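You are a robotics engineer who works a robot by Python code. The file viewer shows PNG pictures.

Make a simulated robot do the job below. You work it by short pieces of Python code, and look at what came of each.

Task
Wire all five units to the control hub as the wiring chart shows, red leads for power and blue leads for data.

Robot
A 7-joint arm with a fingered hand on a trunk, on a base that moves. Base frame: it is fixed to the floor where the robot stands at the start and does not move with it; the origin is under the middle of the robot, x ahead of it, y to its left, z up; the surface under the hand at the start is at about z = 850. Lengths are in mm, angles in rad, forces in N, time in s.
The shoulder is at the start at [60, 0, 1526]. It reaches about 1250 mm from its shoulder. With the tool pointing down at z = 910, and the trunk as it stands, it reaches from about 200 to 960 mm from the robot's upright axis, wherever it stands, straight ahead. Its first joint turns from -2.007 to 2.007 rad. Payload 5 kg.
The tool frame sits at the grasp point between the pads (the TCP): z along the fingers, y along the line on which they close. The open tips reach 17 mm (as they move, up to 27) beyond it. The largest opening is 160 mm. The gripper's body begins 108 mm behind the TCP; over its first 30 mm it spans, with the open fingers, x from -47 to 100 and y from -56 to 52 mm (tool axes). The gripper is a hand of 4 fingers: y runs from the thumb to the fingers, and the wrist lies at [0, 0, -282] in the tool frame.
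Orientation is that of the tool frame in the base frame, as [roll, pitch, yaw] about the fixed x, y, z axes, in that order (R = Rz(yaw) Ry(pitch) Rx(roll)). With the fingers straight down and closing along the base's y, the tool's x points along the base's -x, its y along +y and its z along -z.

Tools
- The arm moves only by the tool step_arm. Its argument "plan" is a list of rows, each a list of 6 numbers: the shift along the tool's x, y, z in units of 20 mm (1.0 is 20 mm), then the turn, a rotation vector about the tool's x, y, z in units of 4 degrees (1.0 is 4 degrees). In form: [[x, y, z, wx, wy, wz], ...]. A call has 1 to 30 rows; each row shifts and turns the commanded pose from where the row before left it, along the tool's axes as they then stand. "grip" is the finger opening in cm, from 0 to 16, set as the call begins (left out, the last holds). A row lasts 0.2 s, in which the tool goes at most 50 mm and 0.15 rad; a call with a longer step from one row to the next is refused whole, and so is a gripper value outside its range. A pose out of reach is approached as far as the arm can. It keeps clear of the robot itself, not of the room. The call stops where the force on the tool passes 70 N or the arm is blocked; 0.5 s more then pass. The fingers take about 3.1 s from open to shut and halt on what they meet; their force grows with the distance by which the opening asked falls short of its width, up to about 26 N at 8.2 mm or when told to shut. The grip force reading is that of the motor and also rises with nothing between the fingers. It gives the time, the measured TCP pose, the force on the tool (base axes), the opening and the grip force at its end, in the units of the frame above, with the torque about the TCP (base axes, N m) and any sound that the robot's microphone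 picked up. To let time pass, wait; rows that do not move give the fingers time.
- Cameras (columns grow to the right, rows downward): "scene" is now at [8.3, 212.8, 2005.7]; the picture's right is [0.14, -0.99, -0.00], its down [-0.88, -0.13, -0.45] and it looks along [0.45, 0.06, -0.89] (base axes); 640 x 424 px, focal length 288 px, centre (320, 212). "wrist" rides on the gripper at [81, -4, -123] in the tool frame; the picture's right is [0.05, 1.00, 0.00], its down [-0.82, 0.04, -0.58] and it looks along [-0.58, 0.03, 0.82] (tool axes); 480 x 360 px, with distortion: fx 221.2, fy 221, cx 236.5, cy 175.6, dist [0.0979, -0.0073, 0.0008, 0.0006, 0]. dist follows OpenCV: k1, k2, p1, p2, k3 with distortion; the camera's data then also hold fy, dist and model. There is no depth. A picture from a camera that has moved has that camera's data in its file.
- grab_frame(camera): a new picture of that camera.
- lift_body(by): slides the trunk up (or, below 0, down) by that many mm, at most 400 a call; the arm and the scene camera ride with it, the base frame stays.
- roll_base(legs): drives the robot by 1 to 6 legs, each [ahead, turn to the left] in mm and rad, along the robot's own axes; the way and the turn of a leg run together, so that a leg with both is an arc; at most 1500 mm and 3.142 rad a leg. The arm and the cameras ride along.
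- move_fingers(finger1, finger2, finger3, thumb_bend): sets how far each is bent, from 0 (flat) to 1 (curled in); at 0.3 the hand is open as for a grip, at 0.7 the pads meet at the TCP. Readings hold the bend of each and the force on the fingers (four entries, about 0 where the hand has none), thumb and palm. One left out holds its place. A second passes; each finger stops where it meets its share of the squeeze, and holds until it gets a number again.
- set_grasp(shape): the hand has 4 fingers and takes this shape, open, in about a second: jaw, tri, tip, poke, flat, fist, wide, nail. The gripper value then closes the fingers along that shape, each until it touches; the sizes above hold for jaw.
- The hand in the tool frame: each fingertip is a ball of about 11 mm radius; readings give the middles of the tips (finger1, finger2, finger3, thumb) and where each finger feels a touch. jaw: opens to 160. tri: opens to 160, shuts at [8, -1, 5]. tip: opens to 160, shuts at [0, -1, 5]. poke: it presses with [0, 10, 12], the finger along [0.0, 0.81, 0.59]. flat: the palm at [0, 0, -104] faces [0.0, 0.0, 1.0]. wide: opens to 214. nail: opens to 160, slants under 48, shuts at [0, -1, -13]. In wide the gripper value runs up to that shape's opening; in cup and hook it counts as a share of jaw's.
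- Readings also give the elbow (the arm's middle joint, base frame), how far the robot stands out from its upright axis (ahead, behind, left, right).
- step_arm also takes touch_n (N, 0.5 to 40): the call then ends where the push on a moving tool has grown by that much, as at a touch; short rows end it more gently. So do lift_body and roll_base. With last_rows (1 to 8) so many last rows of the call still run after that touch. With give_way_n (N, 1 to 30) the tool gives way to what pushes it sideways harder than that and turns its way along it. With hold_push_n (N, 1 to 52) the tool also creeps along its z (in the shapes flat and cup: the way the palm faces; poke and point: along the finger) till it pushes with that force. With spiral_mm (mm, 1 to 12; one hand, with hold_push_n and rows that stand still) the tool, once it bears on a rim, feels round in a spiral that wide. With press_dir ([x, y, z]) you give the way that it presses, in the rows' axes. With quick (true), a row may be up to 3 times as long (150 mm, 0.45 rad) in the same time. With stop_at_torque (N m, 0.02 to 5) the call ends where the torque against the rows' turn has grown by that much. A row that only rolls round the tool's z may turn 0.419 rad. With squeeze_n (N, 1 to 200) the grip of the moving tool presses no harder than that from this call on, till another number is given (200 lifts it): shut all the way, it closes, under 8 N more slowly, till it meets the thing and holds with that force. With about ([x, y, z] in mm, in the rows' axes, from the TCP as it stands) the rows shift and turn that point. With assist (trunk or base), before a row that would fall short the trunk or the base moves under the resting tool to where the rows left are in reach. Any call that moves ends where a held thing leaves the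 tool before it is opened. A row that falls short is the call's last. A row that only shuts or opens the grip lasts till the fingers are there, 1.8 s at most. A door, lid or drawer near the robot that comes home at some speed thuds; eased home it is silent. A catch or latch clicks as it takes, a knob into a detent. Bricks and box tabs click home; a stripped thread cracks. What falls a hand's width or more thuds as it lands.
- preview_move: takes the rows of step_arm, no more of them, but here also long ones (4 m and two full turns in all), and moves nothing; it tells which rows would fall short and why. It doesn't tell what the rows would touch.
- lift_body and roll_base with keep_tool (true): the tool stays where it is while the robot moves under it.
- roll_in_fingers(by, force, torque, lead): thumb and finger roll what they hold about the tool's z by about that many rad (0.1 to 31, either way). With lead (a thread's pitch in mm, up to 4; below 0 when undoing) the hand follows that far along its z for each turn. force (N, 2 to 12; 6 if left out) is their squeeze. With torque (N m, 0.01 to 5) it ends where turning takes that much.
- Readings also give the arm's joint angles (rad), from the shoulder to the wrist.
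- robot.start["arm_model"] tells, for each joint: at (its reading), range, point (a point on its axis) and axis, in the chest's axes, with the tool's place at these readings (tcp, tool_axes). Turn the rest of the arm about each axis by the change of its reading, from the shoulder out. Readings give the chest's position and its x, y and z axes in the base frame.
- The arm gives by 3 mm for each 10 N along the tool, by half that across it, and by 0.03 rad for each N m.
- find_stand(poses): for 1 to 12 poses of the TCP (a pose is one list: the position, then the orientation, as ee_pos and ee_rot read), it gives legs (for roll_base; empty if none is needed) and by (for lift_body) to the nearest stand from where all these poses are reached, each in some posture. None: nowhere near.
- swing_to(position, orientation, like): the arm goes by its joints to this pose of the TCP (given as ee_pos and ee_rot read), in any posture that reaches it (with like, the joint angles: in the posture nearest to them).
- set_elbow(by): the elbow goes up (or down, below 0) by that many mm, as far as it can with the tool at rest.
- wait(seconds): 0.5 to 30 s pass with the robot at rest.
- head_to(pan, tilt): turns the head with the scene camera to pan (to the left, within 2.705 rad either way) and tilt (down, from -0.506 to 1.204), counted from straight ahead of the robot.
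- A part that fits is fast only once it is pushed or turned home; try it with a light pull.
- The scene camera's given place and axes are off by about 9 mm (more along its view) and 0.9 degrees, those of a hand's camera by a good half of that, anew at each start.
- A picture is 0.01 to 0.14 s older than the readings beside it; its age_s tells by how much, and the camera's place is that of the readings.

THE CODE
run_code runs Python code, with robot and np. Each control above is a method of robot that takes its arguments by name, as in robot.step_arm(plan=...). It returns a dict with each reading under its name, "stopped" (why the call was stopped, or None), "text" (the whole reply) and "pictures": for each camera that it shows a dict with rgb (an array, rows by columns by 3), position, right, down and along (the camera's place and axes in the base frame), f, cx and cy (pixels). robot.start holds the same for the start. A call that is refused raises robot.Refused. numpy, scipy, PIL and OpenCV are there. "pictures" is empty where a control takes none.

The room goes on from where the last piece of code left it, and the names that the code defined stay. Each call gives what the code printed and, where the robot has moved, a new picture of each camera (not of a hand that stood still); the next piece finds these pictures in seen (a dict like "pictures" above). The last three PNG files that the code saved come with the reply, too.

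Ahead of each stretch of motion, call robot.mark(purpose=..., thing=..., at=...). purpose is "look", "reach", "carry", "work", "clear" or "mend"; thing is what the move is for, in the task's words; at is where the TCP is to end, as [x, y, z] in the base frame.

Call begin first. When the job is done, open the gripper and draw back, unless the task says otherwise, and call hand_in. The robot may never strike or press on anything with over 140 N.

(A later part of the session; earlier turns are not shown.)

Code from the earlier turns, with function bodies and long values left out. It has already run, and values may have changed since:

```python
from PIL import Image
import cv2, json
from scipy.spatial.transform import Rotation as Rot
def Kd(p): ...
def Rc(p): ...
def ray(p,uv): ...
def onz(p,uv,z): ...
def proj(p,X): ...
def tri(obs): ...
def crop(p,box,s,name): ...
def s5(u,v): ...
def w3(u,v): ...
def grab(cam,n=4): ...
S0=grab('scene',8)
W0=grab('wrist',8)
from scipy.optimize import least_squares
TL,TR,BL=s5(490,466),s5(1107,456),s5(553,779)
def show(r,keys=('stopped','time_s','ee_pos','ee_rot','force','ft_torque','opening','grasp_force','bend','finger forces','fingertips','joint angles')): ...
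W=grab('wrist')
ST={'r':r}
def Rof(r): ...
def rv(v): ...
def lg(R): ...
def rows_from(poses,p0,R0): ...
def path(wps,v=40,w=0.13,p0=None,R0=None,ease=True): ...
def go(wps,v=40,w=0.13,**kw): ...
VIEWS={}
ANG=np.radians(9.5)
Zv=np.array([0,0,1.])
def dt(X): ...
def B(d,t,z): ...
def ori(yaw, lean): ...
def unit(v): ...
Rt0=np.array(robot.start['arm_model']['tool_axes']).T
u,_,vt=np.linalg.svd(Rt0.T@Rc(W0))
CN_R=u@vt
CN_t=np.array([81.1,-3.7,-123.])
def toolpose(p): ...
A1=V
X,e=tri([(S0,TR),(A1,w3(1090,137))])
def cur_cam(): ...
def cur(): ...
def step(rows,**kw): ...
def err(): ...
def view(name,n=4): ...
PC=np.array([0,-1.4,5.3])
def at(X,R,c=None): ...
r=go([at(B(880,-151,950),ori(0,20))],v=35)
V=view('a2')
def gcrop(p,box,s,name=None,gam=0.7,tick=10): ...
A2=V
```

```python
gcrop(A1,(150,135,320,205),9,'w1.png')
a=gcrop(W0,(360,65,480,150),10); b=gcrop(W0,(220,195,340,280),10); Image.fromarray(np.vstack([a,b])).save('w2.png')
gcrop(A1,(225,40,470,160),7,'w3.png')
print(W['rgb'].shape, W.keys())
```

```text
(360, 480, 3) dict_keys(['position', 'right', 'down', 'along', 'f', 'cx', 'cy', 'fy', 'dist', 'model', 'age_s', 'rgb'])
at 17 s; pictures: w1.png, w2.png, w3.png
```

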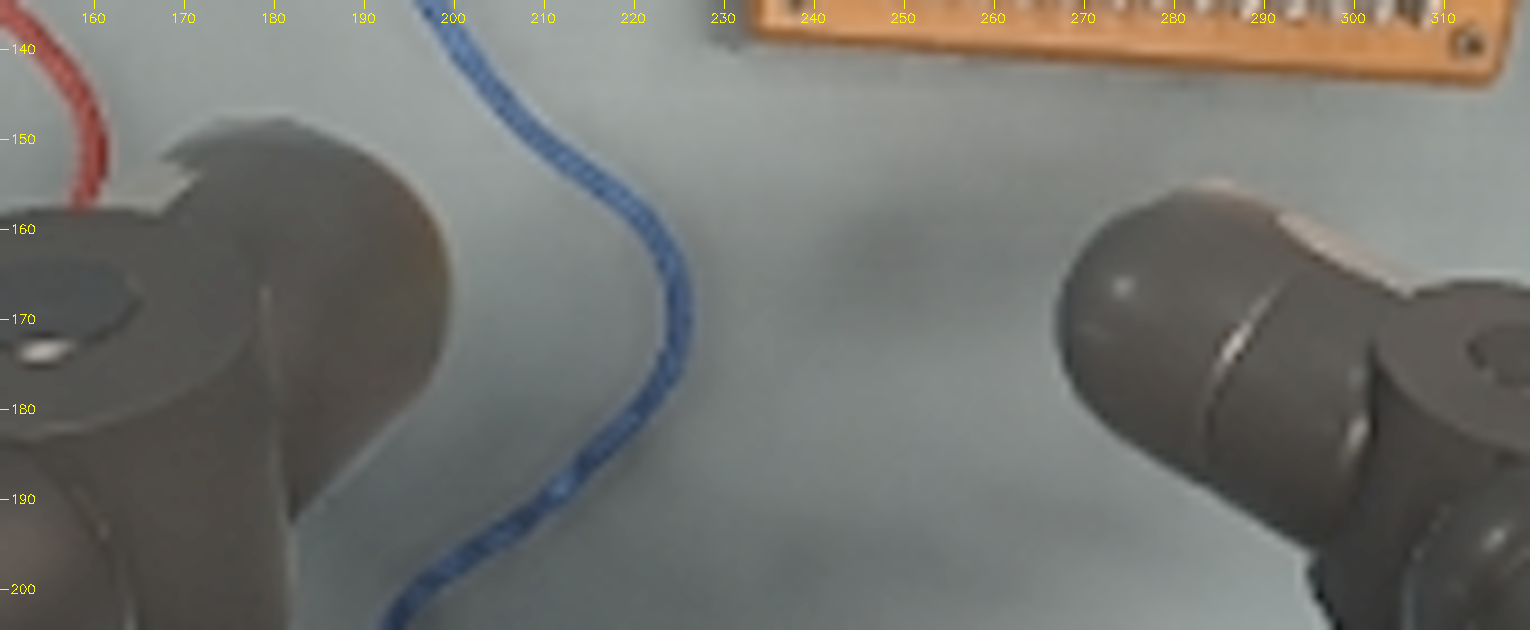

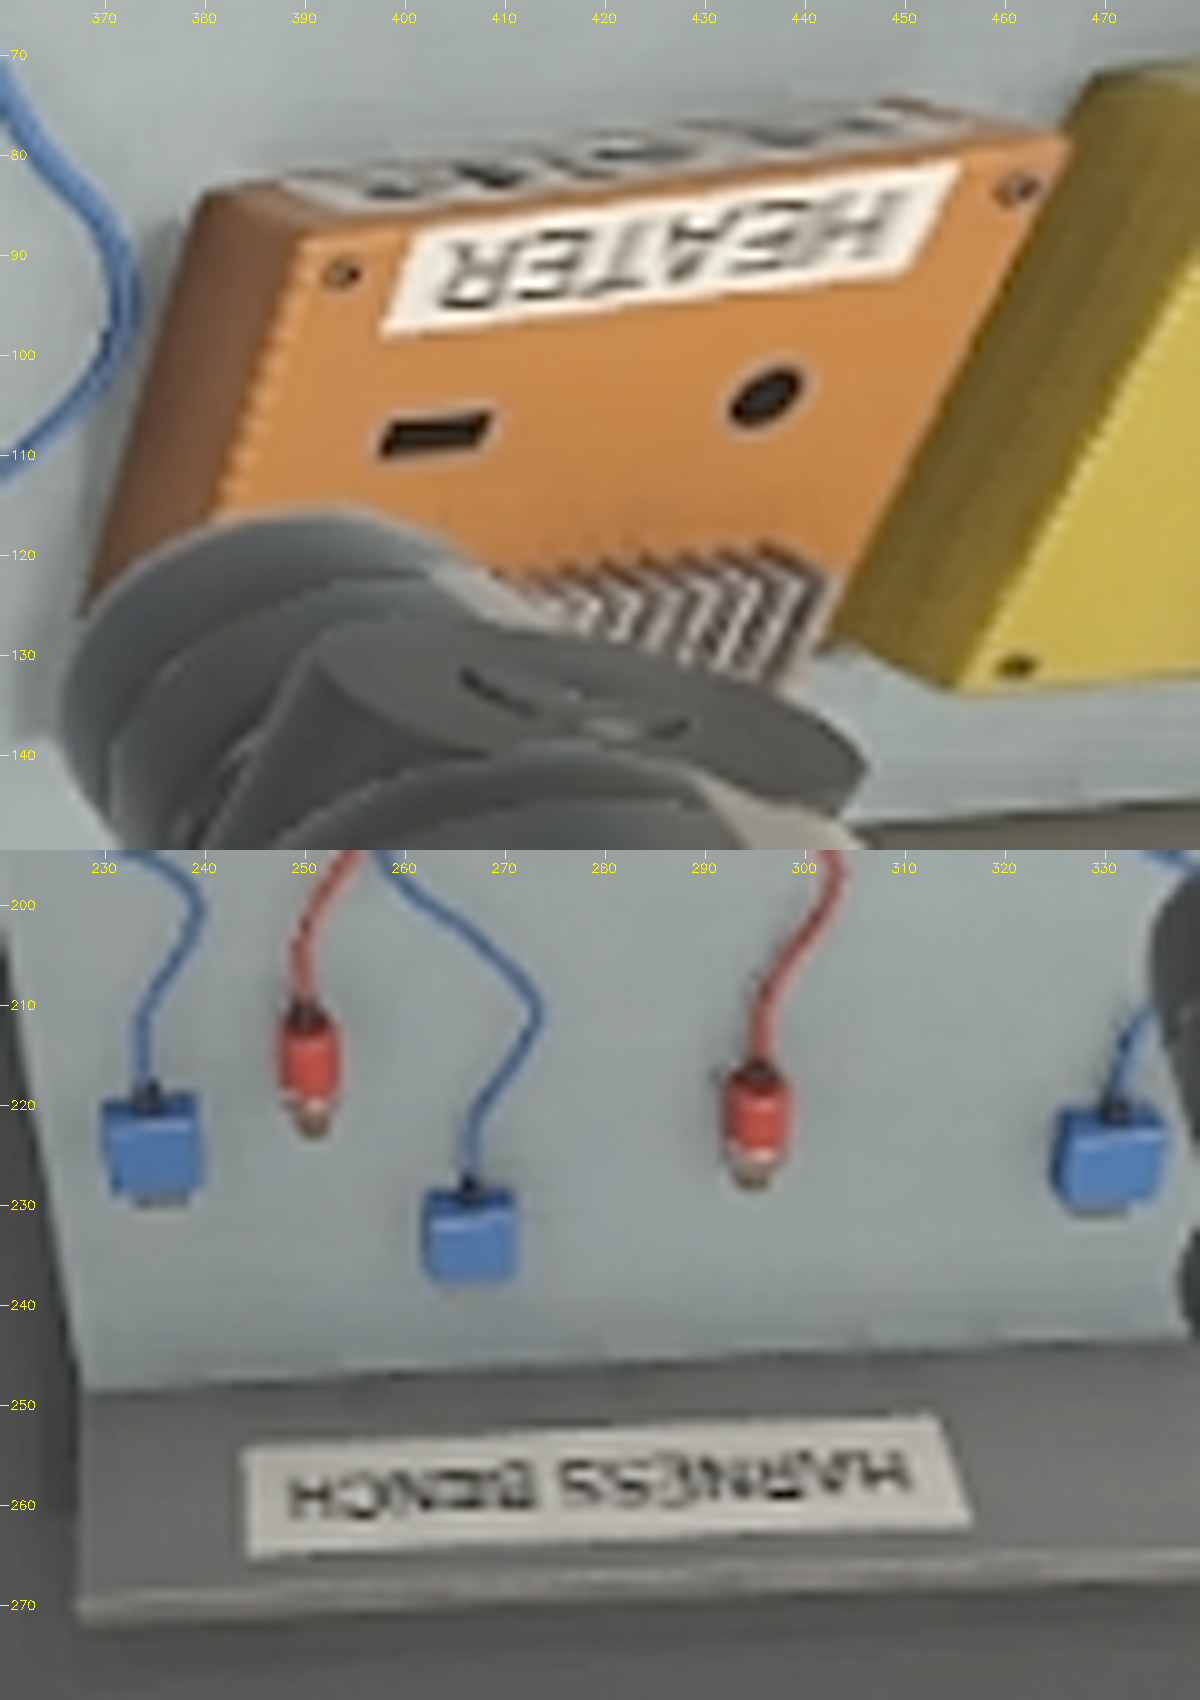

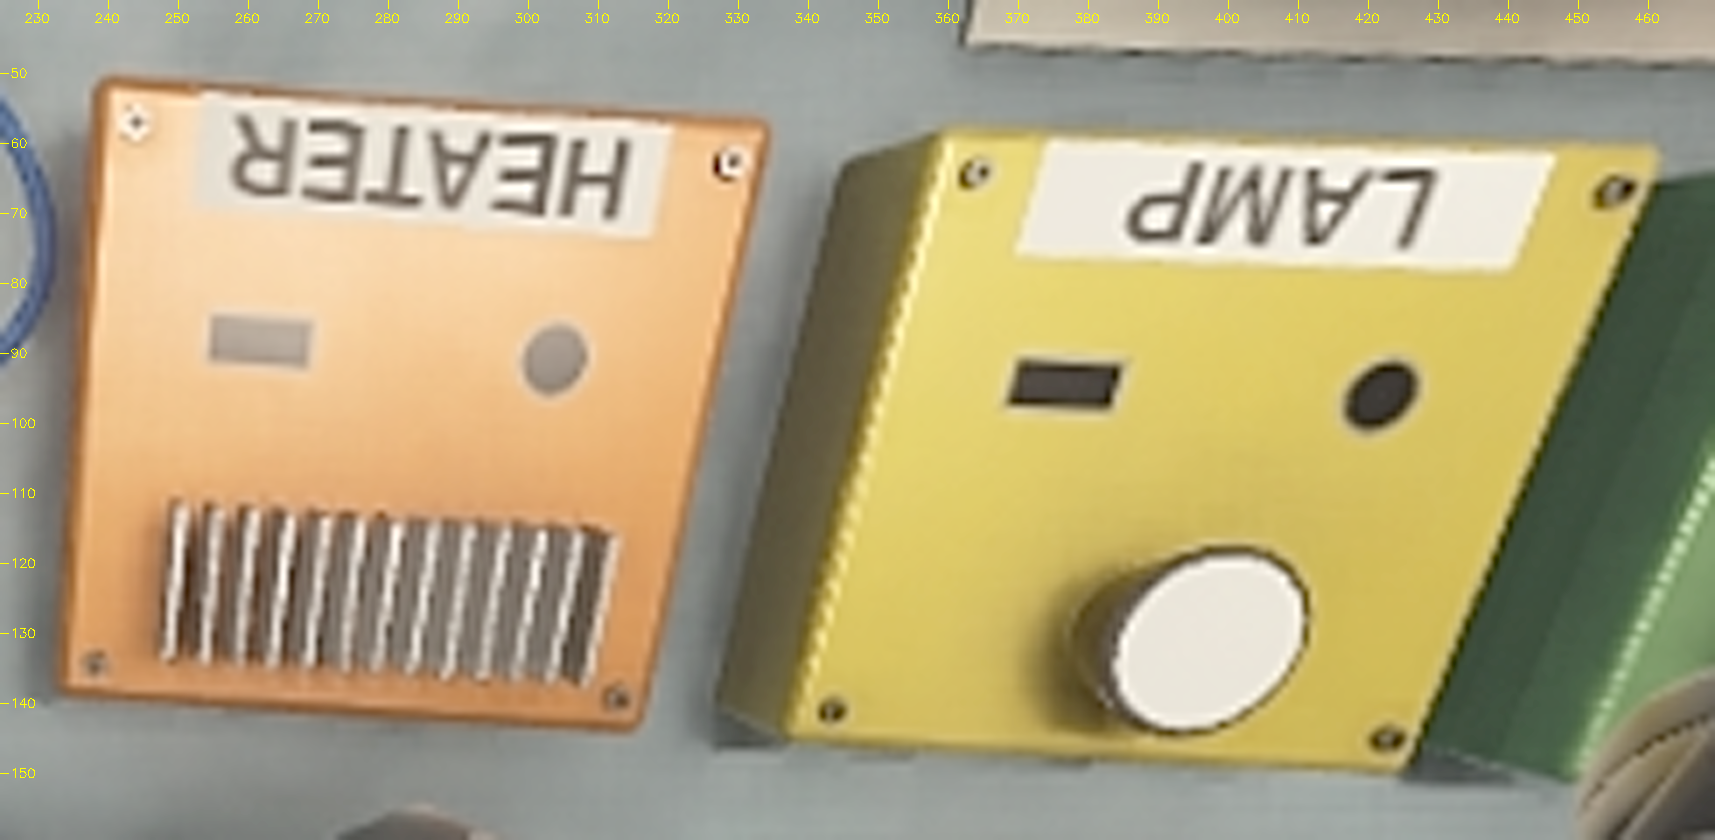

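```python
OBS={}
def add(vn,x0,y0,s,**kw):
    for k,(X,Y) in kw.items(): OBS.setdefault(k,{})[vn]=np.array([x0+X/s-.5,y0+Y/s-.5])
add('w0',360,65,10,hD=(436,435),hP=(766,398),sFR=(341,273),sFL=(1018,188),lBR=(1017,666),lab1=(383,337),lab2=(908,273))
add('w0',220,195-85,10,b1r=(1115,1100),b3r=(469,1180),r2r=(761,1061),sg1=(973,1527),sg2=(243,1448),sg3=(936,1414))
add('a1',225,40,7,hD=(260,341),hP=(555,359),sFR=(135,121),sFL=(730,164),lBR=(832,711),lab1=(196,209),lab2=(652,239))
add('a1',0,0,3,sg3=(531,985),sg1=(521,1051))
add('a2',0,0,3,sg1=(590,567),sg2=(42,464))
add('a1',130,240,8,h1=(1110,306),h2=(1379,279),h3=(1137,516),h4=(1396,492),c1=(1078,283),c2=(1408,247),c3=(1111,542),c4=(1429,511),bt1=(561,423),bt2=(632,424),b1r=(606,244),r2r=(152,148))
add('a2',320,60,10,h1=(430,332),h2=(1207,218),h3=(256,787),h4=(857,724),c1=(364,268),c2=(1358,122),c3=(178,832),c4=(897,768))
add('a2',20,20,6,bt1=(1271,588),bt2=(1366,590),b1r=(1342,320),r2r=(581,73),b3r=(119,328))
TIPO=[(np.array([0.3,32.7,6.1]),np.array([150+1186/9-.5,135+320/9-.5])),(np.array([0.3,-35.6,4.5]),np.array([150+290/9-.5,135+287/9-.5]))]
HE={'t':CN_t.copy(),'R':CN_R.copy()}
def cam(p,t=None,R=None,dp=np.zeros(6),tool=False):
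    t=HE['t'] if t is None else t; R=HE['R'] if R is None else R
    q={k:p[k] for k in('f','fy','cx','cy','dist','rgb')}
    tp,tR=(np.zeros(3),np.eye(3)) if tool else (p['tp']+dp[:3],rv(dp[3:])@p['tR'])
    C=tR@R; q.update(position=tp+tR@t,right=C[:,0],down=C[:,1],along=C[:,2]); return q
PTS={};DP={}
def BA(sp=0.4,sr=0.001,planes=(),verbose=True):
    names=[k for k in OBS if len(OBS[k])>1]; vs=sorted({v for k in names for v in OBS[k]})
    X0=[tri([(cam(VIEWS[v]),uv) for v,uv in OBS[k].items()])[0] for k in names]
    x0=np.r_[np.zeros(6),np.zeros(6*len(vs)),np.ravel(X0)]
    byv={v:[(i,OBS[k][v]) for i,k in enumerate(names) if v in OBS[k]] for v in vs}
    def f(x,det=False):
        t=CN_t+x[:3];R=CN_R@rv(x[3:6]/100); X=x[6+6*len(vs):].reshape(-1,3); out=[x[:3]/4,x[3:6]/0.7];D={}
        for j,v in enumerate(vs):
            d=x[6+6*j:12+6*j]; c=cam(VIEWS[v],t,R,d*np.array([sp]*3+[sr]*3))
            e=proj(c,X[[i for i,_ in byv[v]]])-np.array([u for _,u in byv[v]]); out+=[e.ravel()/0.35,d]; D[v]=(e,d)
        c=cam(W0,t,R,tool=True); e=np.array([proj(c,a)-b for a,b in TIPO]); out.append(e.ravel()/0.8); D['tips']=(e,0)
        for grp in planes:
            z=np.array([X[names.index(k)][2] for k in grp if k in names]); out.append((z-z.mean())/0.2)
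        return D if det else np.concatenate(out)
    s=least_squares(f,x0,loss='soft_l1',f_scale=2); x=s.x
    HE['t']=CN_t+x[:3];HE['R']=CN_R@rv(x[3:6]/100)
    cov=np.linalg.inv(s.jac.T@s.jac)
    print('HE',x[:6],'+-',np.sqrt(np.diag(cov))[:6],'cost',s.cost)
    for v,(e,d) in f(x,True).items(): print(v,'rms',np.sqrt((e**2).mean()).round(2),'max',np.abs(e).max().round(2),np.round(d,1))
    for j,v in enumerate(vs): DP[v]=x[6+6*j:12+6*j]*np.array([sp]*3+[sr]*3)
    for k,X in zip(names,x[6+6*len(vs):].reshape(-1,3)):
        PTS[k]=X
        if verbose: print(k,dt(X),end='; ')
PLN=[('hD','hP','lab1','lab2'),('h1','h2','h3','h4','c1','c2','c3','c4')]
BA(planes=PLN)
```

```text
HE [ 2.61 -0.78 -0.61  0.74  1.14 -0.71] +- [0.62 0.49 1.23 0.26 0.19 0.26] cost 14.754055928414775
a1 rms 0.2 max 0.93 [ 0.5 -0.7  0.4 -0.  -0.1 -0.5]
a2 rms 0.13 max 0.52 [ 0.   0.3 -0.2 -0.1 -0.1  0.3]
w0 rms 0.18 max 0.45 [-0.5  0.3 -0.2 -0.   0.3  0.4]
tips rms 0.25 max 0.38 0
hD [562.68 -79.47 888.34]; hP [563.18 -29.61 888.33]; sFR [ 532.25 -103.16  888.34]; sFL [533.68  -7.15 888.52]; lBR [619.66  30.48 888.78]; lab1 [544.02 -92.57 888.3 ]; lab2 [544.77 -17.14 888.35]; b1r [ 863.25 -145.22  857.74]; b3r [ 880.91 -317.71  856.9 ]; r2r [ 839.57 -239.77  859.36]; sg1 [ 972.39 -189.31  909.35]; sg2 [ 969.34 -389.42  874.74]; sg3 [ 967.16 -190.23  878.84]; h1 [881.5  -31.11 851.13]; h2 [869.47  28.   851.14]; h3 [940.51 -19.32 851.12]; h4 [928.48  39.77 851.12]; c1 [875.46 -40.05 851.09]; c2 [861.01  32.91 851.11]; c3 [948.43 -24.8  851.12]; c4 [934.47  48.16 851.11]; bt1 [ 908.92 -153.65  860.89]; bt2 [ 906.13 -137.62  863.43];
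at 17 s; pictures: none, as the robot has not moved
```

```python
def px(x0,y0,s,*pts): return np.array([[x0+X/s-.5,y0+Y/s-.5] for X,Y in pts])
c2=cam(A2,dp=DP['a2']);c1=cam(A1,dp=DP['a1']);c0=cam(W0,dp=DP['w0'])
o1=px(20,20,6,(1248,412),(1417,419),(1243,560),(1398,564),(1250,360),(1415,370),(1271,588),(1366,590),(1342,320))
o3=px(20,20,6,(53,405),(248,434),(167,560),(341,574),(93,363),(278,384),(243,594),(348,604),(119,328),(370,530))
def f(x):
    Wd,L,H,tw,tl,th,rl=x[:7]; out=[]
    for o,(d,t,a) in((o1,x[7:10]),(o3,x[10:13])):
        M=np.array([[0,-Wd/2,H],[0,Wd/2,H],[L,-Wd/2,H],[L,Wd/2,H],[0,-Wd/2,0],[0,Wd/2,0],[L+tl,-tw/2,H/2+th/2],[L+tl,tw/2,H/2+th/2],[-rl,0,H/2],[L,Wd/2,0]])[:len(o)]
        X=M@rv(Zv*(a+ANG)).T+B(d,t,849.7); out.append((proj(c2,X)-o).ravel())
    out.append([(th-6)*.3]); return np.concatenate(out)
s=least_squares(f,[26,36,13,15,12,6,12,876,-145,0,895,-318,0]); print(s.x,np.abs(s.fun).max())
# near blue plug seen from straight above at the start
o=px(170,0,5,(480,90),(569,85),(476,203),(563,200),(501,50),(552,47),(516,238))
print(dt(onz(c0,o[:4],849.7+s.x[2])),dt(onz(c0,o[4:],857)))
# red
o=px(20,20,6,(552,180),(688,160),(630,385),(748,365),(675,430),(745,420),(712,448),(581,73))
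print(dt(onz(c2,o,859)))
# sockets
print(dt(onz(c1,px(225,40,7,(1018,359),(1124,363),(1006,406),(1112,409),(1344,400),(1418,392),(1391,361),(1370,432)),888.5)))
print('lamp top',[dt(onz(c1,px(225,40,7,(1210,641)),z)) for z in (888,900,910)])
```

```text
[  24.99   26.54   12.01   16.14    9.      5.55   10.73  875.27 -145.49    0.    892.17 -318.91   -0.03] 0.7666638454780283
[[ 406.53 -309.3   861.71]
 [ 408.51 -282.62  861.71]
 [ 434.28 -310.93  861.71]
 [ 436.72 -283.38  861.71]] [[ 398.11 -302.41  857.  ]
 [ 399.22 -287.24  857.  ]
 [ 445.6  -297.53  857.  ]]
[[ 852.6  -248.68  859.  ]
 [ 848.39 -230.56  859.  ]
 [ 880.78 -249.56  859.  ]
 [ 875.91 -231.44  859.  ]
 [ 887.71 -245.59  859.  ]
 [ 884.99 -234.56  859.  ]
 [ 890.35 -241.03  859.  ]
 [ 839.75 -239.95  859.  ]]
[[560.49  46.19 888.5 ]
 [560.64  63.21 888.5 ]
 [567.71  46.39 888.5 ]
 [567.68  63.56 888.5 ]
 [565.39  99.49 888.5 ]
 [563.93 110.38 888.5 ]
 [559.39 104.49 888.5 ]
 [570.17 105.33 888.5 ]]
lamp top [array([[604.9 ,  91.96, 888.  ]]), array([[603.51,  83.31, 900.  ]]), array([[602.35,  76.09, 910.  ]])]
at 17 s; pictures: none, as the robot has not moved
```

```python
ZT=849.7
R=ori(0,33)
r=go([at(B(878,-145.5,900),ori(0,31)),at(B(883,-145.5,ZT+11.4+6),R)],v=20); show(r); print(err())
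V=view('a3'); c=cam(V)
im=gcrop(V,(140,80,340,230),7)
def mark_pts(im,box,s,uv,col=(0,255,0),r=3):
    for u,v in np.reshape(uv,(-1,2)): cv2.circle(im,(int((u-box[0]+.5)*s),int((v-box[1]+.5)*s)),r,col,1)
M=np.array([[0,-13,13],[0,13,13],[28,-13,13],[28,13,13],[0,-13,0],[0,13,0]])@rv(Zv*ANG).T+B(874.5,-145.5,ZT)
mark_pts(im,(140,80),7,proj(c,M)); Image.fromarray(im).save('w1.png')
```

```text
stopped None | time_s 18.2 | ee_pos [894.4, 3.3, 870.5] | ee_rot [3.134, 0.575, -2.977] | force [0.4, 1.1, -0.2] | ft_torque [-0.02, 0.0, 0.0] | opening 46.6 | grasp_force 0.1 | bend [0.02, 0.59, 0.01, 0.58] | finger forces [0.0, 0.0, 0.0, 0.1, 0.0, 0.0] | fingertips [[30.0, 125.4, -14.5], [0.3, 32.7, 6.1], [-29.3, 124.4, -15.0], [0.3, -35.6, 4.5]] | joint angles [0.042, 1.48, 0.01, 1.351, -0.412, -0.274, -1.351] | 
(array([ 1.42, -1.31, -0.29]), array([0.19, 0.07, 0.2 ]))
at 18 s; pictures: scene, wrist, w1.png
```

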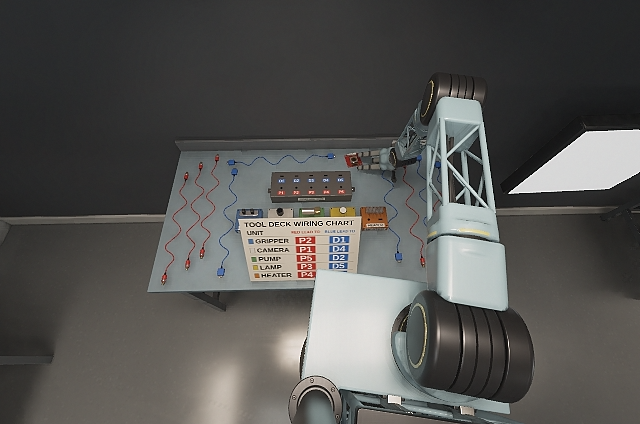

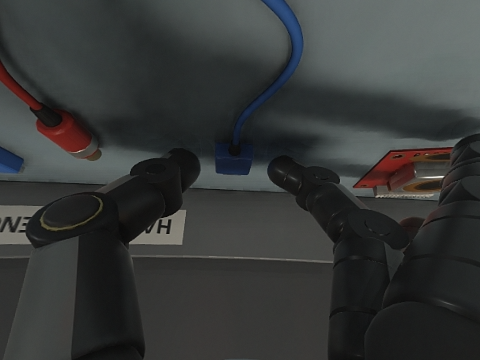

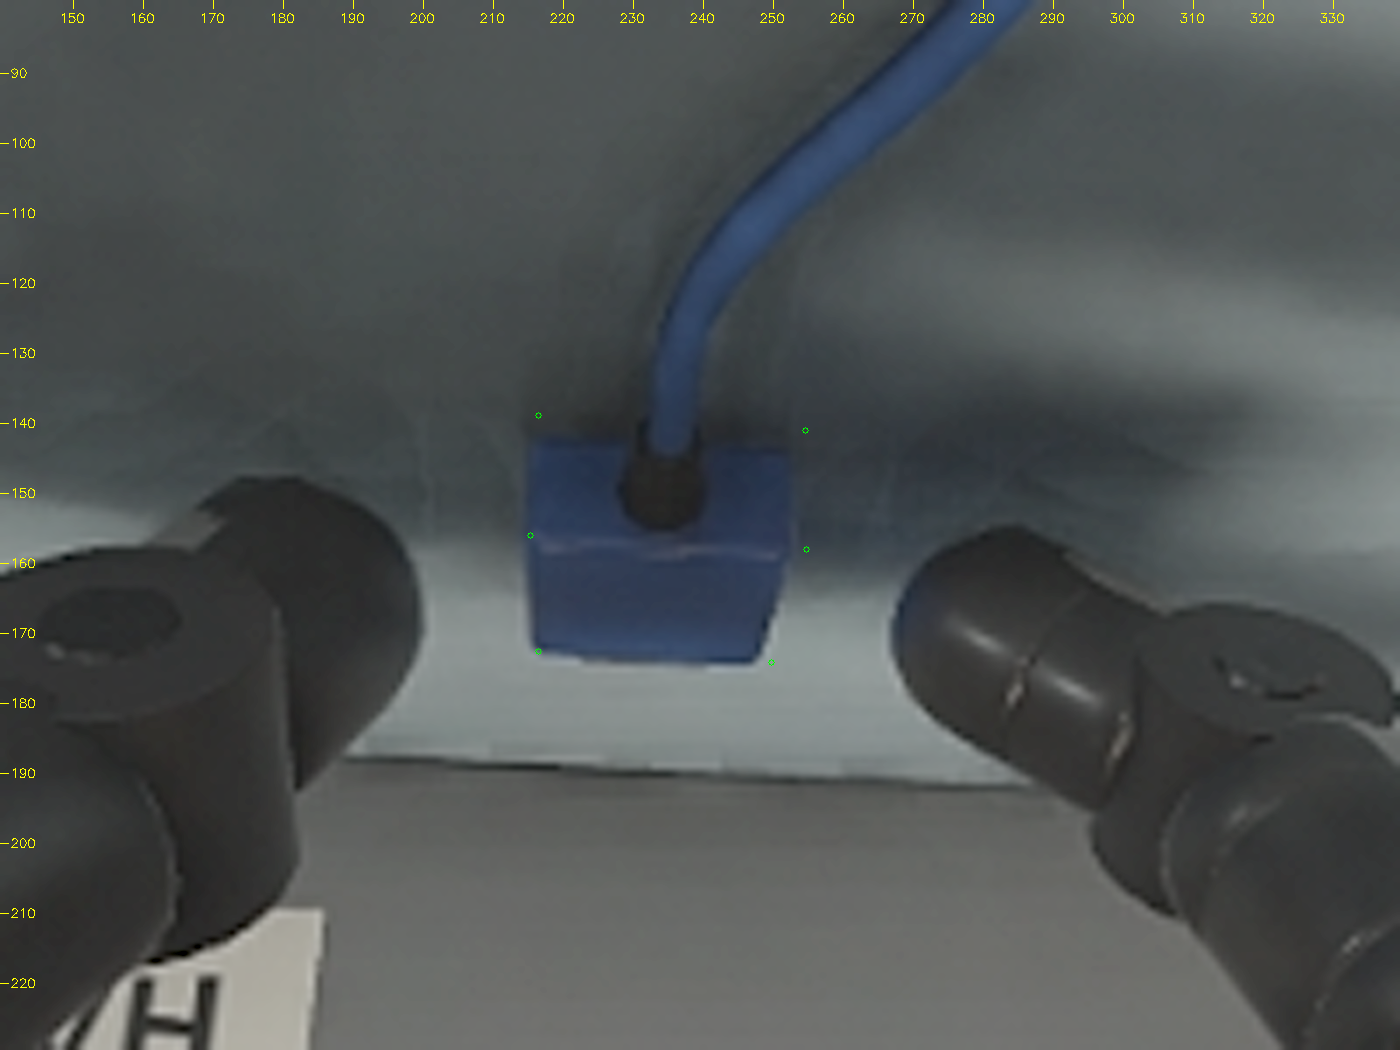

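```python
def shift(dv,n=1):
    p,R=cur(); d=R.T@np.array(dv,float)/20/n
    return [[float(d[0]),float(d[1]),float(d[2]),0,0,0]]*n
def pinch(): p,R=cur_cam(); return dt(p+R@PC)
r=step(shift(B(-1.5,0,-10),5),touch_n=2.5); show(r); print(pinch()); print(r['text'][-300:])
```

```text
stopped stopped in row 3: the force on the tool changed by as much as was asked; the commanded pose now lies on the row's line, as far along as the tool got | time_s 19.2 | ee_pos [893.3, 2.7, 869.4] | ee_rot [3.137, 0.574, -2.977] | force [-0.1, 0.1, 0.3] | ft_torque [-0.07, -0.02, 0.02] | opening 46.6 | grasp_force 0.0 | bend [0.02, 0.59, 0.01, 0.58] | finger forces [0.0, 0.0, 0.0, 0.1, 1.0, 0.0] | fingertips [[30.0, 125.4, -14.5], [0.3, 32.7, 6.1], [-29.3, 124.4, -15.0], [0.3, -35.6, 4.5]] | joint angles [0.04, 1.484, 0.009, 1.347, -0.412, -0.274, -1.349] | 
[ 884.43 -146.67  863.98]
0, 350.0, 350.0]
chest position: [0.9, 0.3, 1530.7]
chest axes: [[1.0, 0.0, 0.0], [0.0, 1.0, -0.0001], [0.0, 0.0001, 1.0]]
head pan, tilt: [0.141, 1.1]
stopped in row 3: the force on the tool changed by as much as was asked; the commanded pose now lies on the row's line, as far along as the tool got
at 19 s; pictures: scene, wrist
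```

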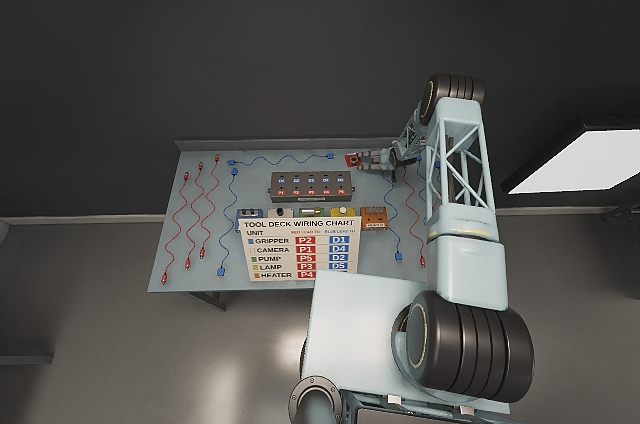

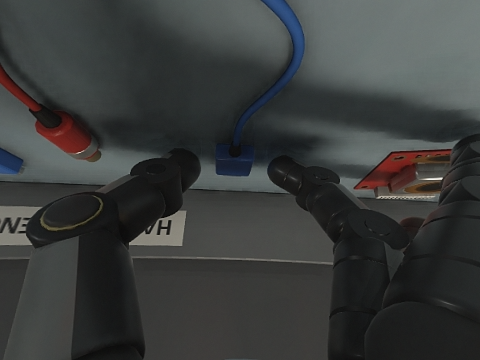

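```python
Vb=view('a4')
r=step([[0]*6],grip=0,squeeze_n=14); show(r); print(pinch()); print(r['text'])
V=view('a5')
Image.fromarray(np.vstack([gcrop(Vb,(160,120,320,200),9),gcrop(V,(160,120,320,200),9)])).save('w1.png')
```

```text
stopped None | time_s 21.1 | ee_pos [893.1, 4.6, 869.2] | ee_rot [3.133, 0.574, -2.978] | force [-0.2, 0.1, 2.8] | ft_torque [0.14, 0.09, -0.03] | opening 22.2 | grasp_force 8.0 | bend [0.13, 0.66, 0.13, 0.64] | finger forces [1.8, 5.2, 0.0, 0.0, 5.2, 0.1] | fingertips [[29.1, 112.5, -5.6], [0.1, 18.6, 5.0], [-30.6, 110.4, -4.2], [-0.5, -23.7, 4.2]] | joint angles [0.042, 1.482, 0.012, 1.349, -0.414, -0.274, -1.349] | 
[ 884.13 -143.96  866.3 ]
time_s: 21.1
ee_pos: [893.1, 4.6, 869.2]
ee_rot: [3.133, 0.574, -2.978]
force: [-0.2, 0.1, 2.8]
mean force: [-0.04, -0.35, 1.17]
ft_torque: [0.14, 0.09, -0.03]
opening: 22.2
grasp_force: 8.0
shape: tip
bend: [0.13, 0.66, 0.13, 0.64]
finger forces: [1.8, 5.2, 0.0, 0.0, 5.2, 0.1]
fingertips: [[29.1, 112.5, -5.6], [0.1, 18.6, 5.0], [-30.6, 110.4, -4.2], [-0.5, -23.7, 4.2]]
touch: [[35.5, 112.0, 1.7], [0.9, 10.7, 7.2], -, [1.5, -14.4, 7.0]]
joint angles: [0.042, 1.482, 0.012, 1.349, -0.414, -0.274, -1.349]
elbow: [559.9, -17.6, 1534.1]
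joints allow a turn about the tool's z of: [3.665, -2.967]
trunk travel left (down, up): [-886.0, 104.0]
robot x, y, heading: [-2.4, -1.7, 0.002]
stands out: [920.0, 310.0, 350.0, 350.0]
chest position: [0.9, 0.4, 1530.8]
chest axes: [[1.0, 0.0001, 0.0], [-0.0001, 1.0, -0.0001], [0.0, 0.0001, 1.0]]
head pan, tilt: [0.141, 1.1]
at 21 s; pictures: scene, wrist, w1.png
```

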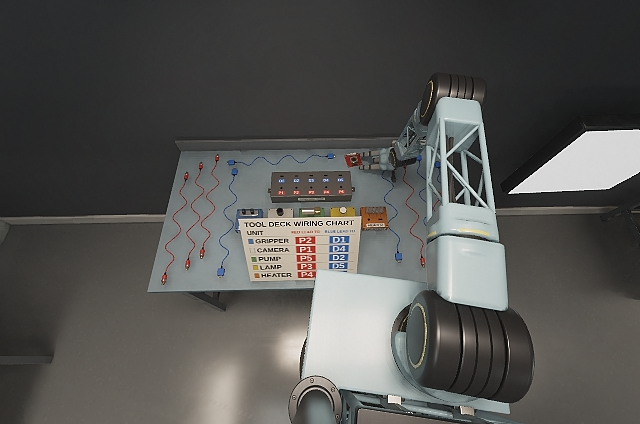

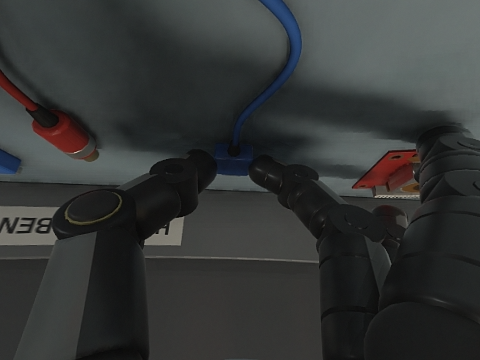

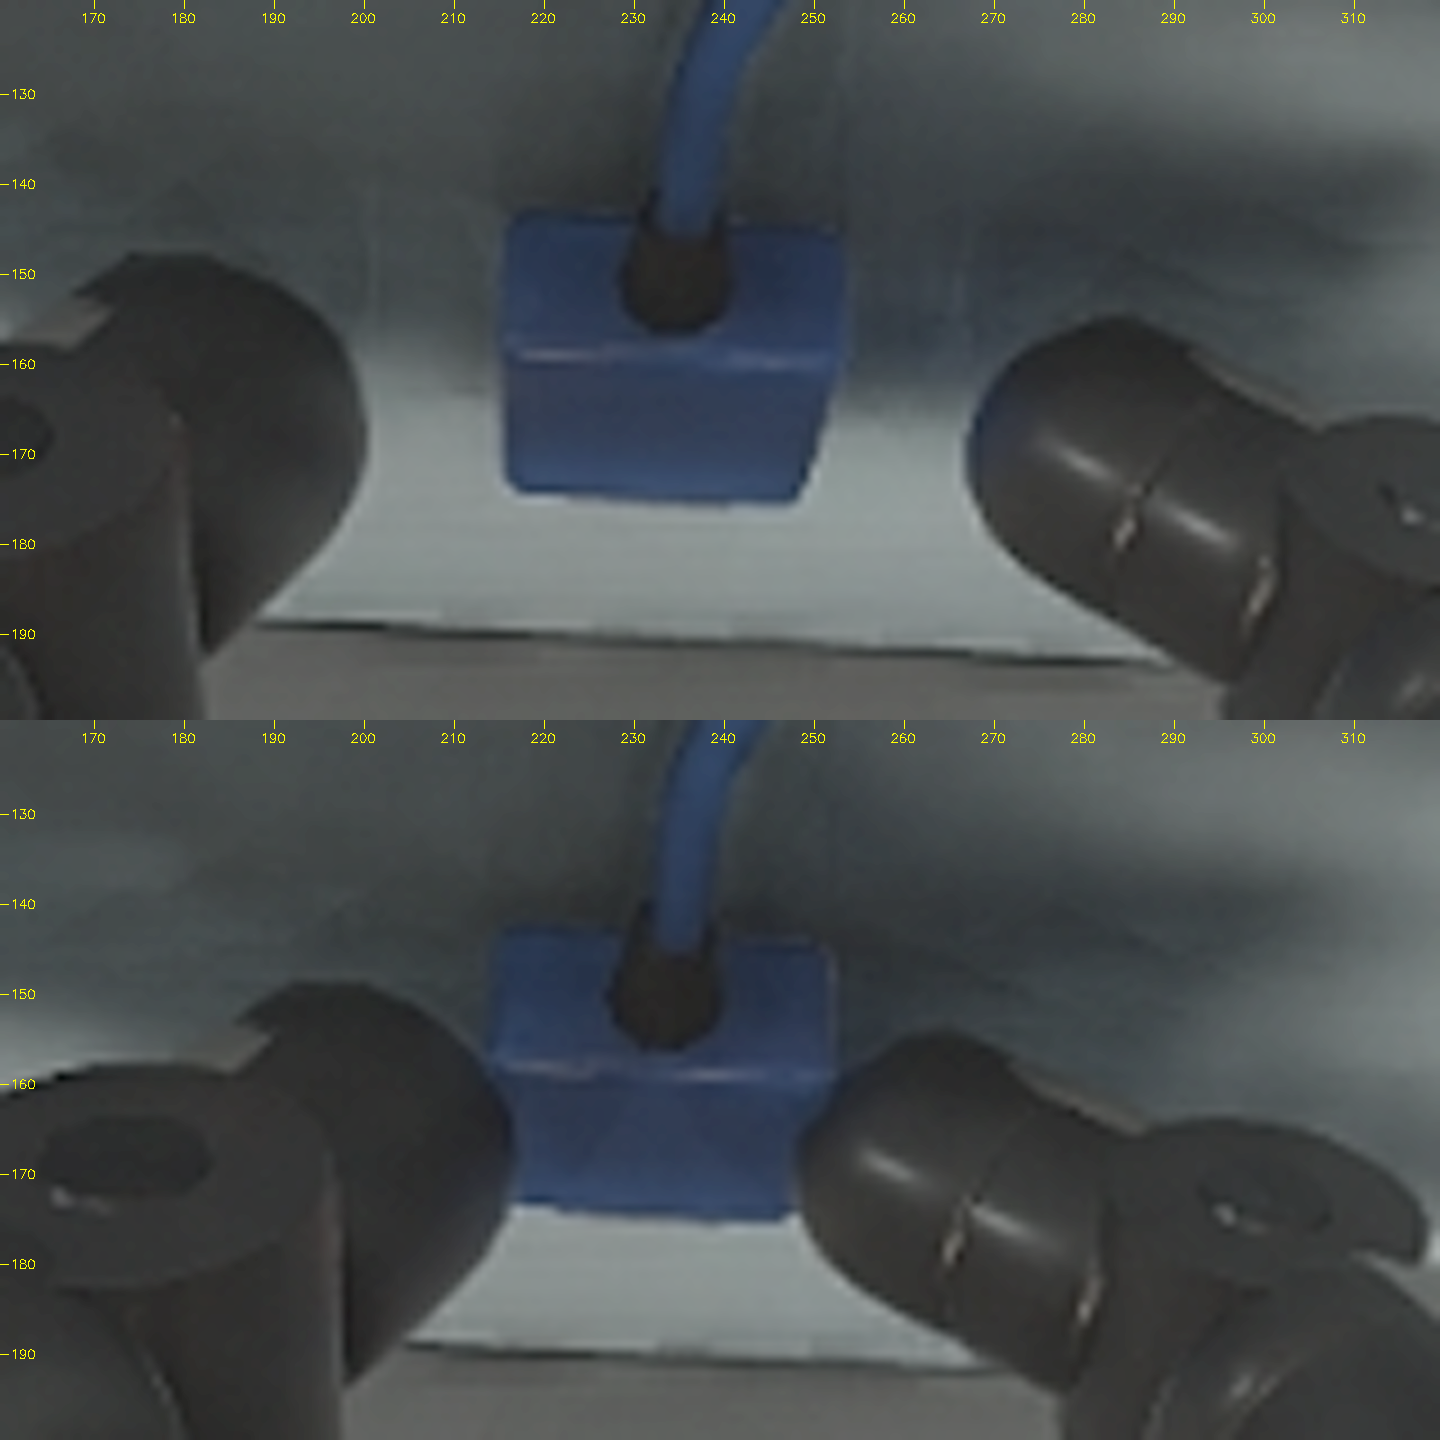

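```python
ct=cam(Vb,tool=True)
o=px(160,120,9,(503,355),(843,368),(505,492),(808,505),(505,212),(845,228))
def f(x,Wd):
    L,H=x[3:5]
    M=np.array([[0,-Wd/2,H],[0,Wd/2,H],[L,-Wd/2,H],[L,Wd/2,H],[0,-Wd/2,0],[0,Wd/2,0]])
    X=(M@rv(Zv*(ANG+x[5])).T+B(*x[:3]))@Vb['tR']
    return np.r_[(proj(ct,X)-o).ravel(),(L-28)*.5]
for Wd in (25,26):
    s=least_squares(f,[-5,0,-18,28,12,0],args=(Wd,)); print(Wd,s.x,np.abs(s.fun).max())
print('thumb centre',dt(Vb['tR']@np.array([0.3,-35.6,4.5])),'finger',dt(Vb['tR']@np.array([0.3,32.7,6.1])))
for k in('a3','a4','a5'): print(k,dt(VIEWS[k]['tp']))
AM=robot.start['arm_model']
def fk(q,r):
    T=np.eye(4)
    for i in range(7):
        Rj=rv(unit(AM['axis'][i])*(q[i]-AM['at'][i])); pt=np.array(AM['point'][i]); A=np.eye(4);A[:3,:3]=Rj;A[:3,3]=pt-Rj@pt; T=T@A
    Rch=np.array(r['chest axes']).T
    return Rch@(T[:3,:3]@AM['tcp']+T[:3,3])+r['chest position'],Rch@T[:3,:3]@Rt0
print(dt(fk(r['joint angles'],r)[0]),dt(r['ee_pos']))
```

```text
25 [ -8.51  -0.63 -17.53  26.8   11.54   0.  ] 0.597800594126543
26 [ -3.5   -0.47 -20.47  27.38  12.07   0.  ] 0.536935521545729
thumb centre [  2.22 -35.58  -4.11] finger [ 3.04 32.73 -5.13]
a3 [ 881.54 -145.41  871.26]
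a4 [ 881.55 -145.29  868.44]
a5 [ 881.24 -142.6   870.75]
[ 882.64 -142.63  870.23] [ 881.61 -142.87  869.2 ]
at 21 s; pictures: none, as the robot has not moved
```

```python
robot.mark(purpose='carry',thing='blue lead, far plug',at=list(B(788,300,935)))
r=step(shift((0,0,4),1)+shift((0,0,24),3)); show(r); print(r.get('touch'))
V=view('a6')
gcrop(V,(160,110,320,210),9,'w1.png');
```

```text
stopped None | time_s 22.4 | ee_pos [892.3, 2.6, 898.7] | ee_rot [3.139, 0.583, -2.975] | force [0.0, -0.5, -0.5] | ft_torque [-0.03, -0.03, 0.01] | opening 22.2 | grasp_force 5.9 | bend [0.27, 0.66, 0.27, 0.64] | finger forces [0.0, 5.2, 0.1, 0.0, 4.9, 0.0] | fingertips [[29.7, 94.6, 4.3], [0.1, 18.6, 5.0], [-30.2, 93.5, 4.8], [-0.5, -23.7, 4.2]] | joint angles [0.033, 1.428, -0.002, 1.405, -0.407, -0.286, -1.346] | 
[None, [-0.1, 11.3, 7.9], None, [2.4, -14.9, 7.9]]
at 23 s; pictures: scene, wrist, w1.png
```

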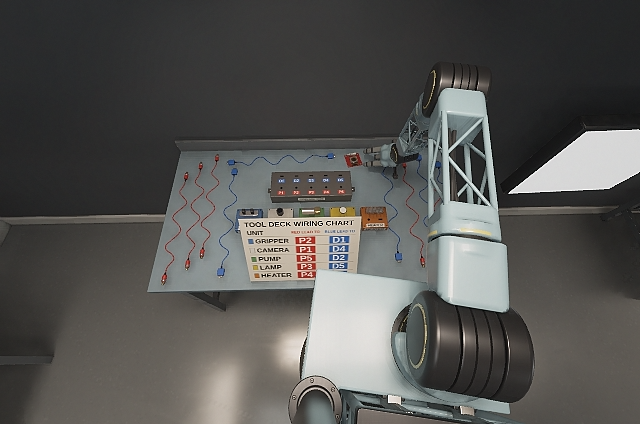

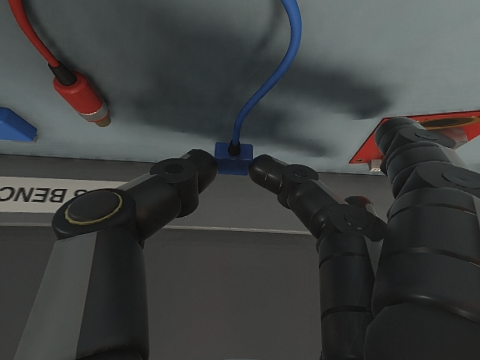

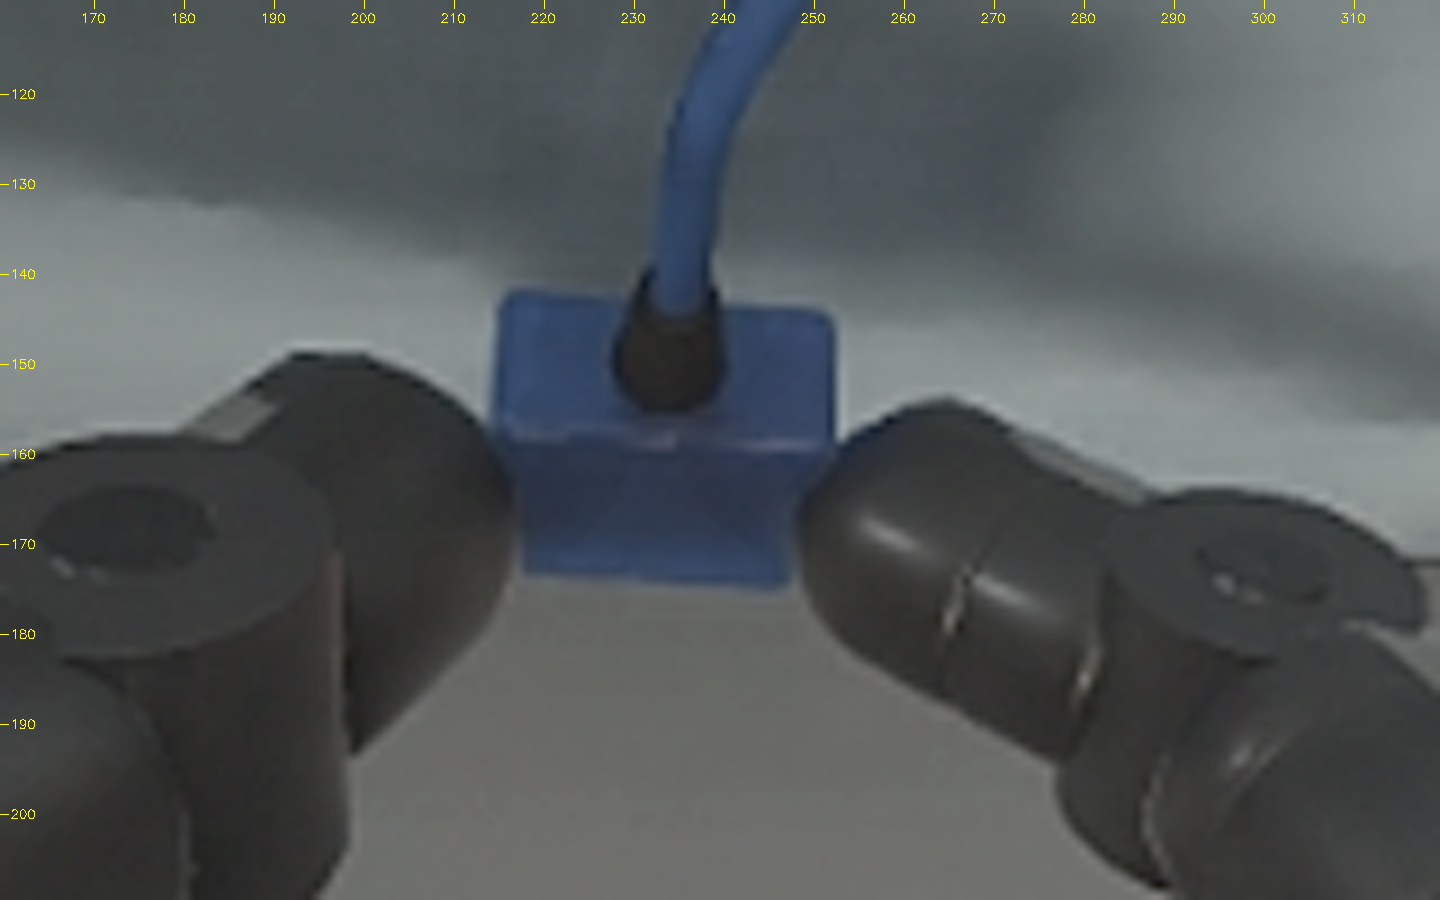

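```python
for i in range(2):
    r=robot.wait(seconds=0.8); ST['r']=r; show(r,('time_s','opening','grasp_force','bend','fingertips','shape','finger forces','touch'))
```

```text
time_s 23.4 | opening 22.3 | grasp_force 6.1 | bend [0.27, 0.66, 0.27, 0.64] | fingertips [[29.7, 94.6, 4.3], [0.1, 18.6, 5.0], [-30.2, 93.5, 4.8], [-0.5, -23.7, 4.2]] | shape tip | finger forces [0.0, 5.2, 0.1, 0.0, 4.8, 0.0] | touch [None, [0.4, 10.5, 8.1], None, [1.9, -15.0, 7.4]] | 
time_s 24.2 | opening 22.3 | grasp_force 5.8 | bend [0.27, 0.66, 0.27, 0.64] | fingertips [[29.7, 94.6, 4.3], [0.1, 18.6, 5.0], [-30.2, 93.5, 4.8], [-0.5, -23.7, 4.2]] | shape tip | finger forces [0.0, 5.3, 0.0, 0.0, 4.8, 0.0] | touch [None, [1.0, 11.4, 7.8], None, [2.0, -14.6, 6.9]] |
at 24 s; pictures: scene, wrist
```

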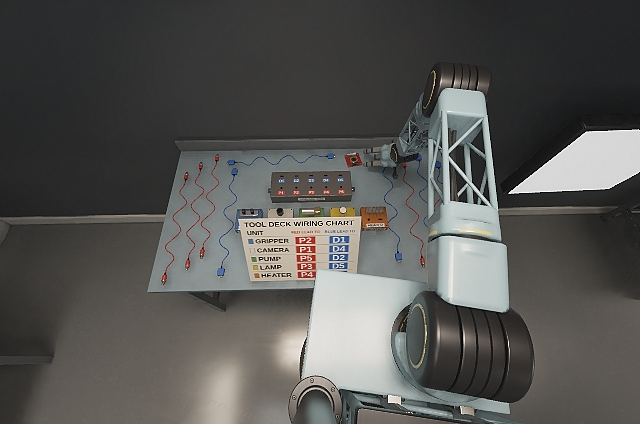

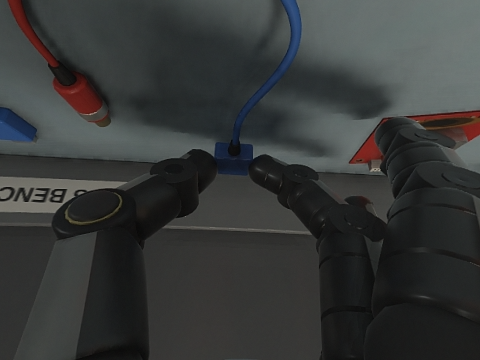

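```python
PC=np.array([0,-2.4,4.7])
r=go([at(B(850,-110,985),ori(0,20)),at(B(765,70,1010),ori(0,0))],v=35,grip=1.4); show(r); print(r['touch'],err())
V=view('a7'); gcrop(V,(0,0,480,360),3,'w1.png',tick=20);
```

```text
stopped None | time_s 26.6 | ee_pos [742.8, 196.4, 1017.2] | ee_rot [-3.137, -0.007, -2.972] | force [0.4, 0.5, -1.5] | ft_torque [0.0, -0.01, 0.0] | opening 21.3 | grasp_force 6.0 | bend [0.27, 0.66, 0.27, 0.64] | finger forces [0.1, 6.6, 0.1, 0.1, 6.3, 0.0] | fingertips [[29.6, 93.7, 5.4], [0.1, 18.6, 5.0], [-30.2, 93.5, 4.8], [-0.5, -23.7, 4.2]] | joint angles [-0.162, 1.159, 0.169, 1.541, -0.351, 0.478, -1.192] | 
[None, [1.8, 12.6, 8.1], None, [2.6, -14.4, 8.2]] (array([ 1.2 , -1.91,  1.38]), array([-0.25,  0.36,  0.15]))
at 27 s; pictures: scene, wrist, w1.png
```

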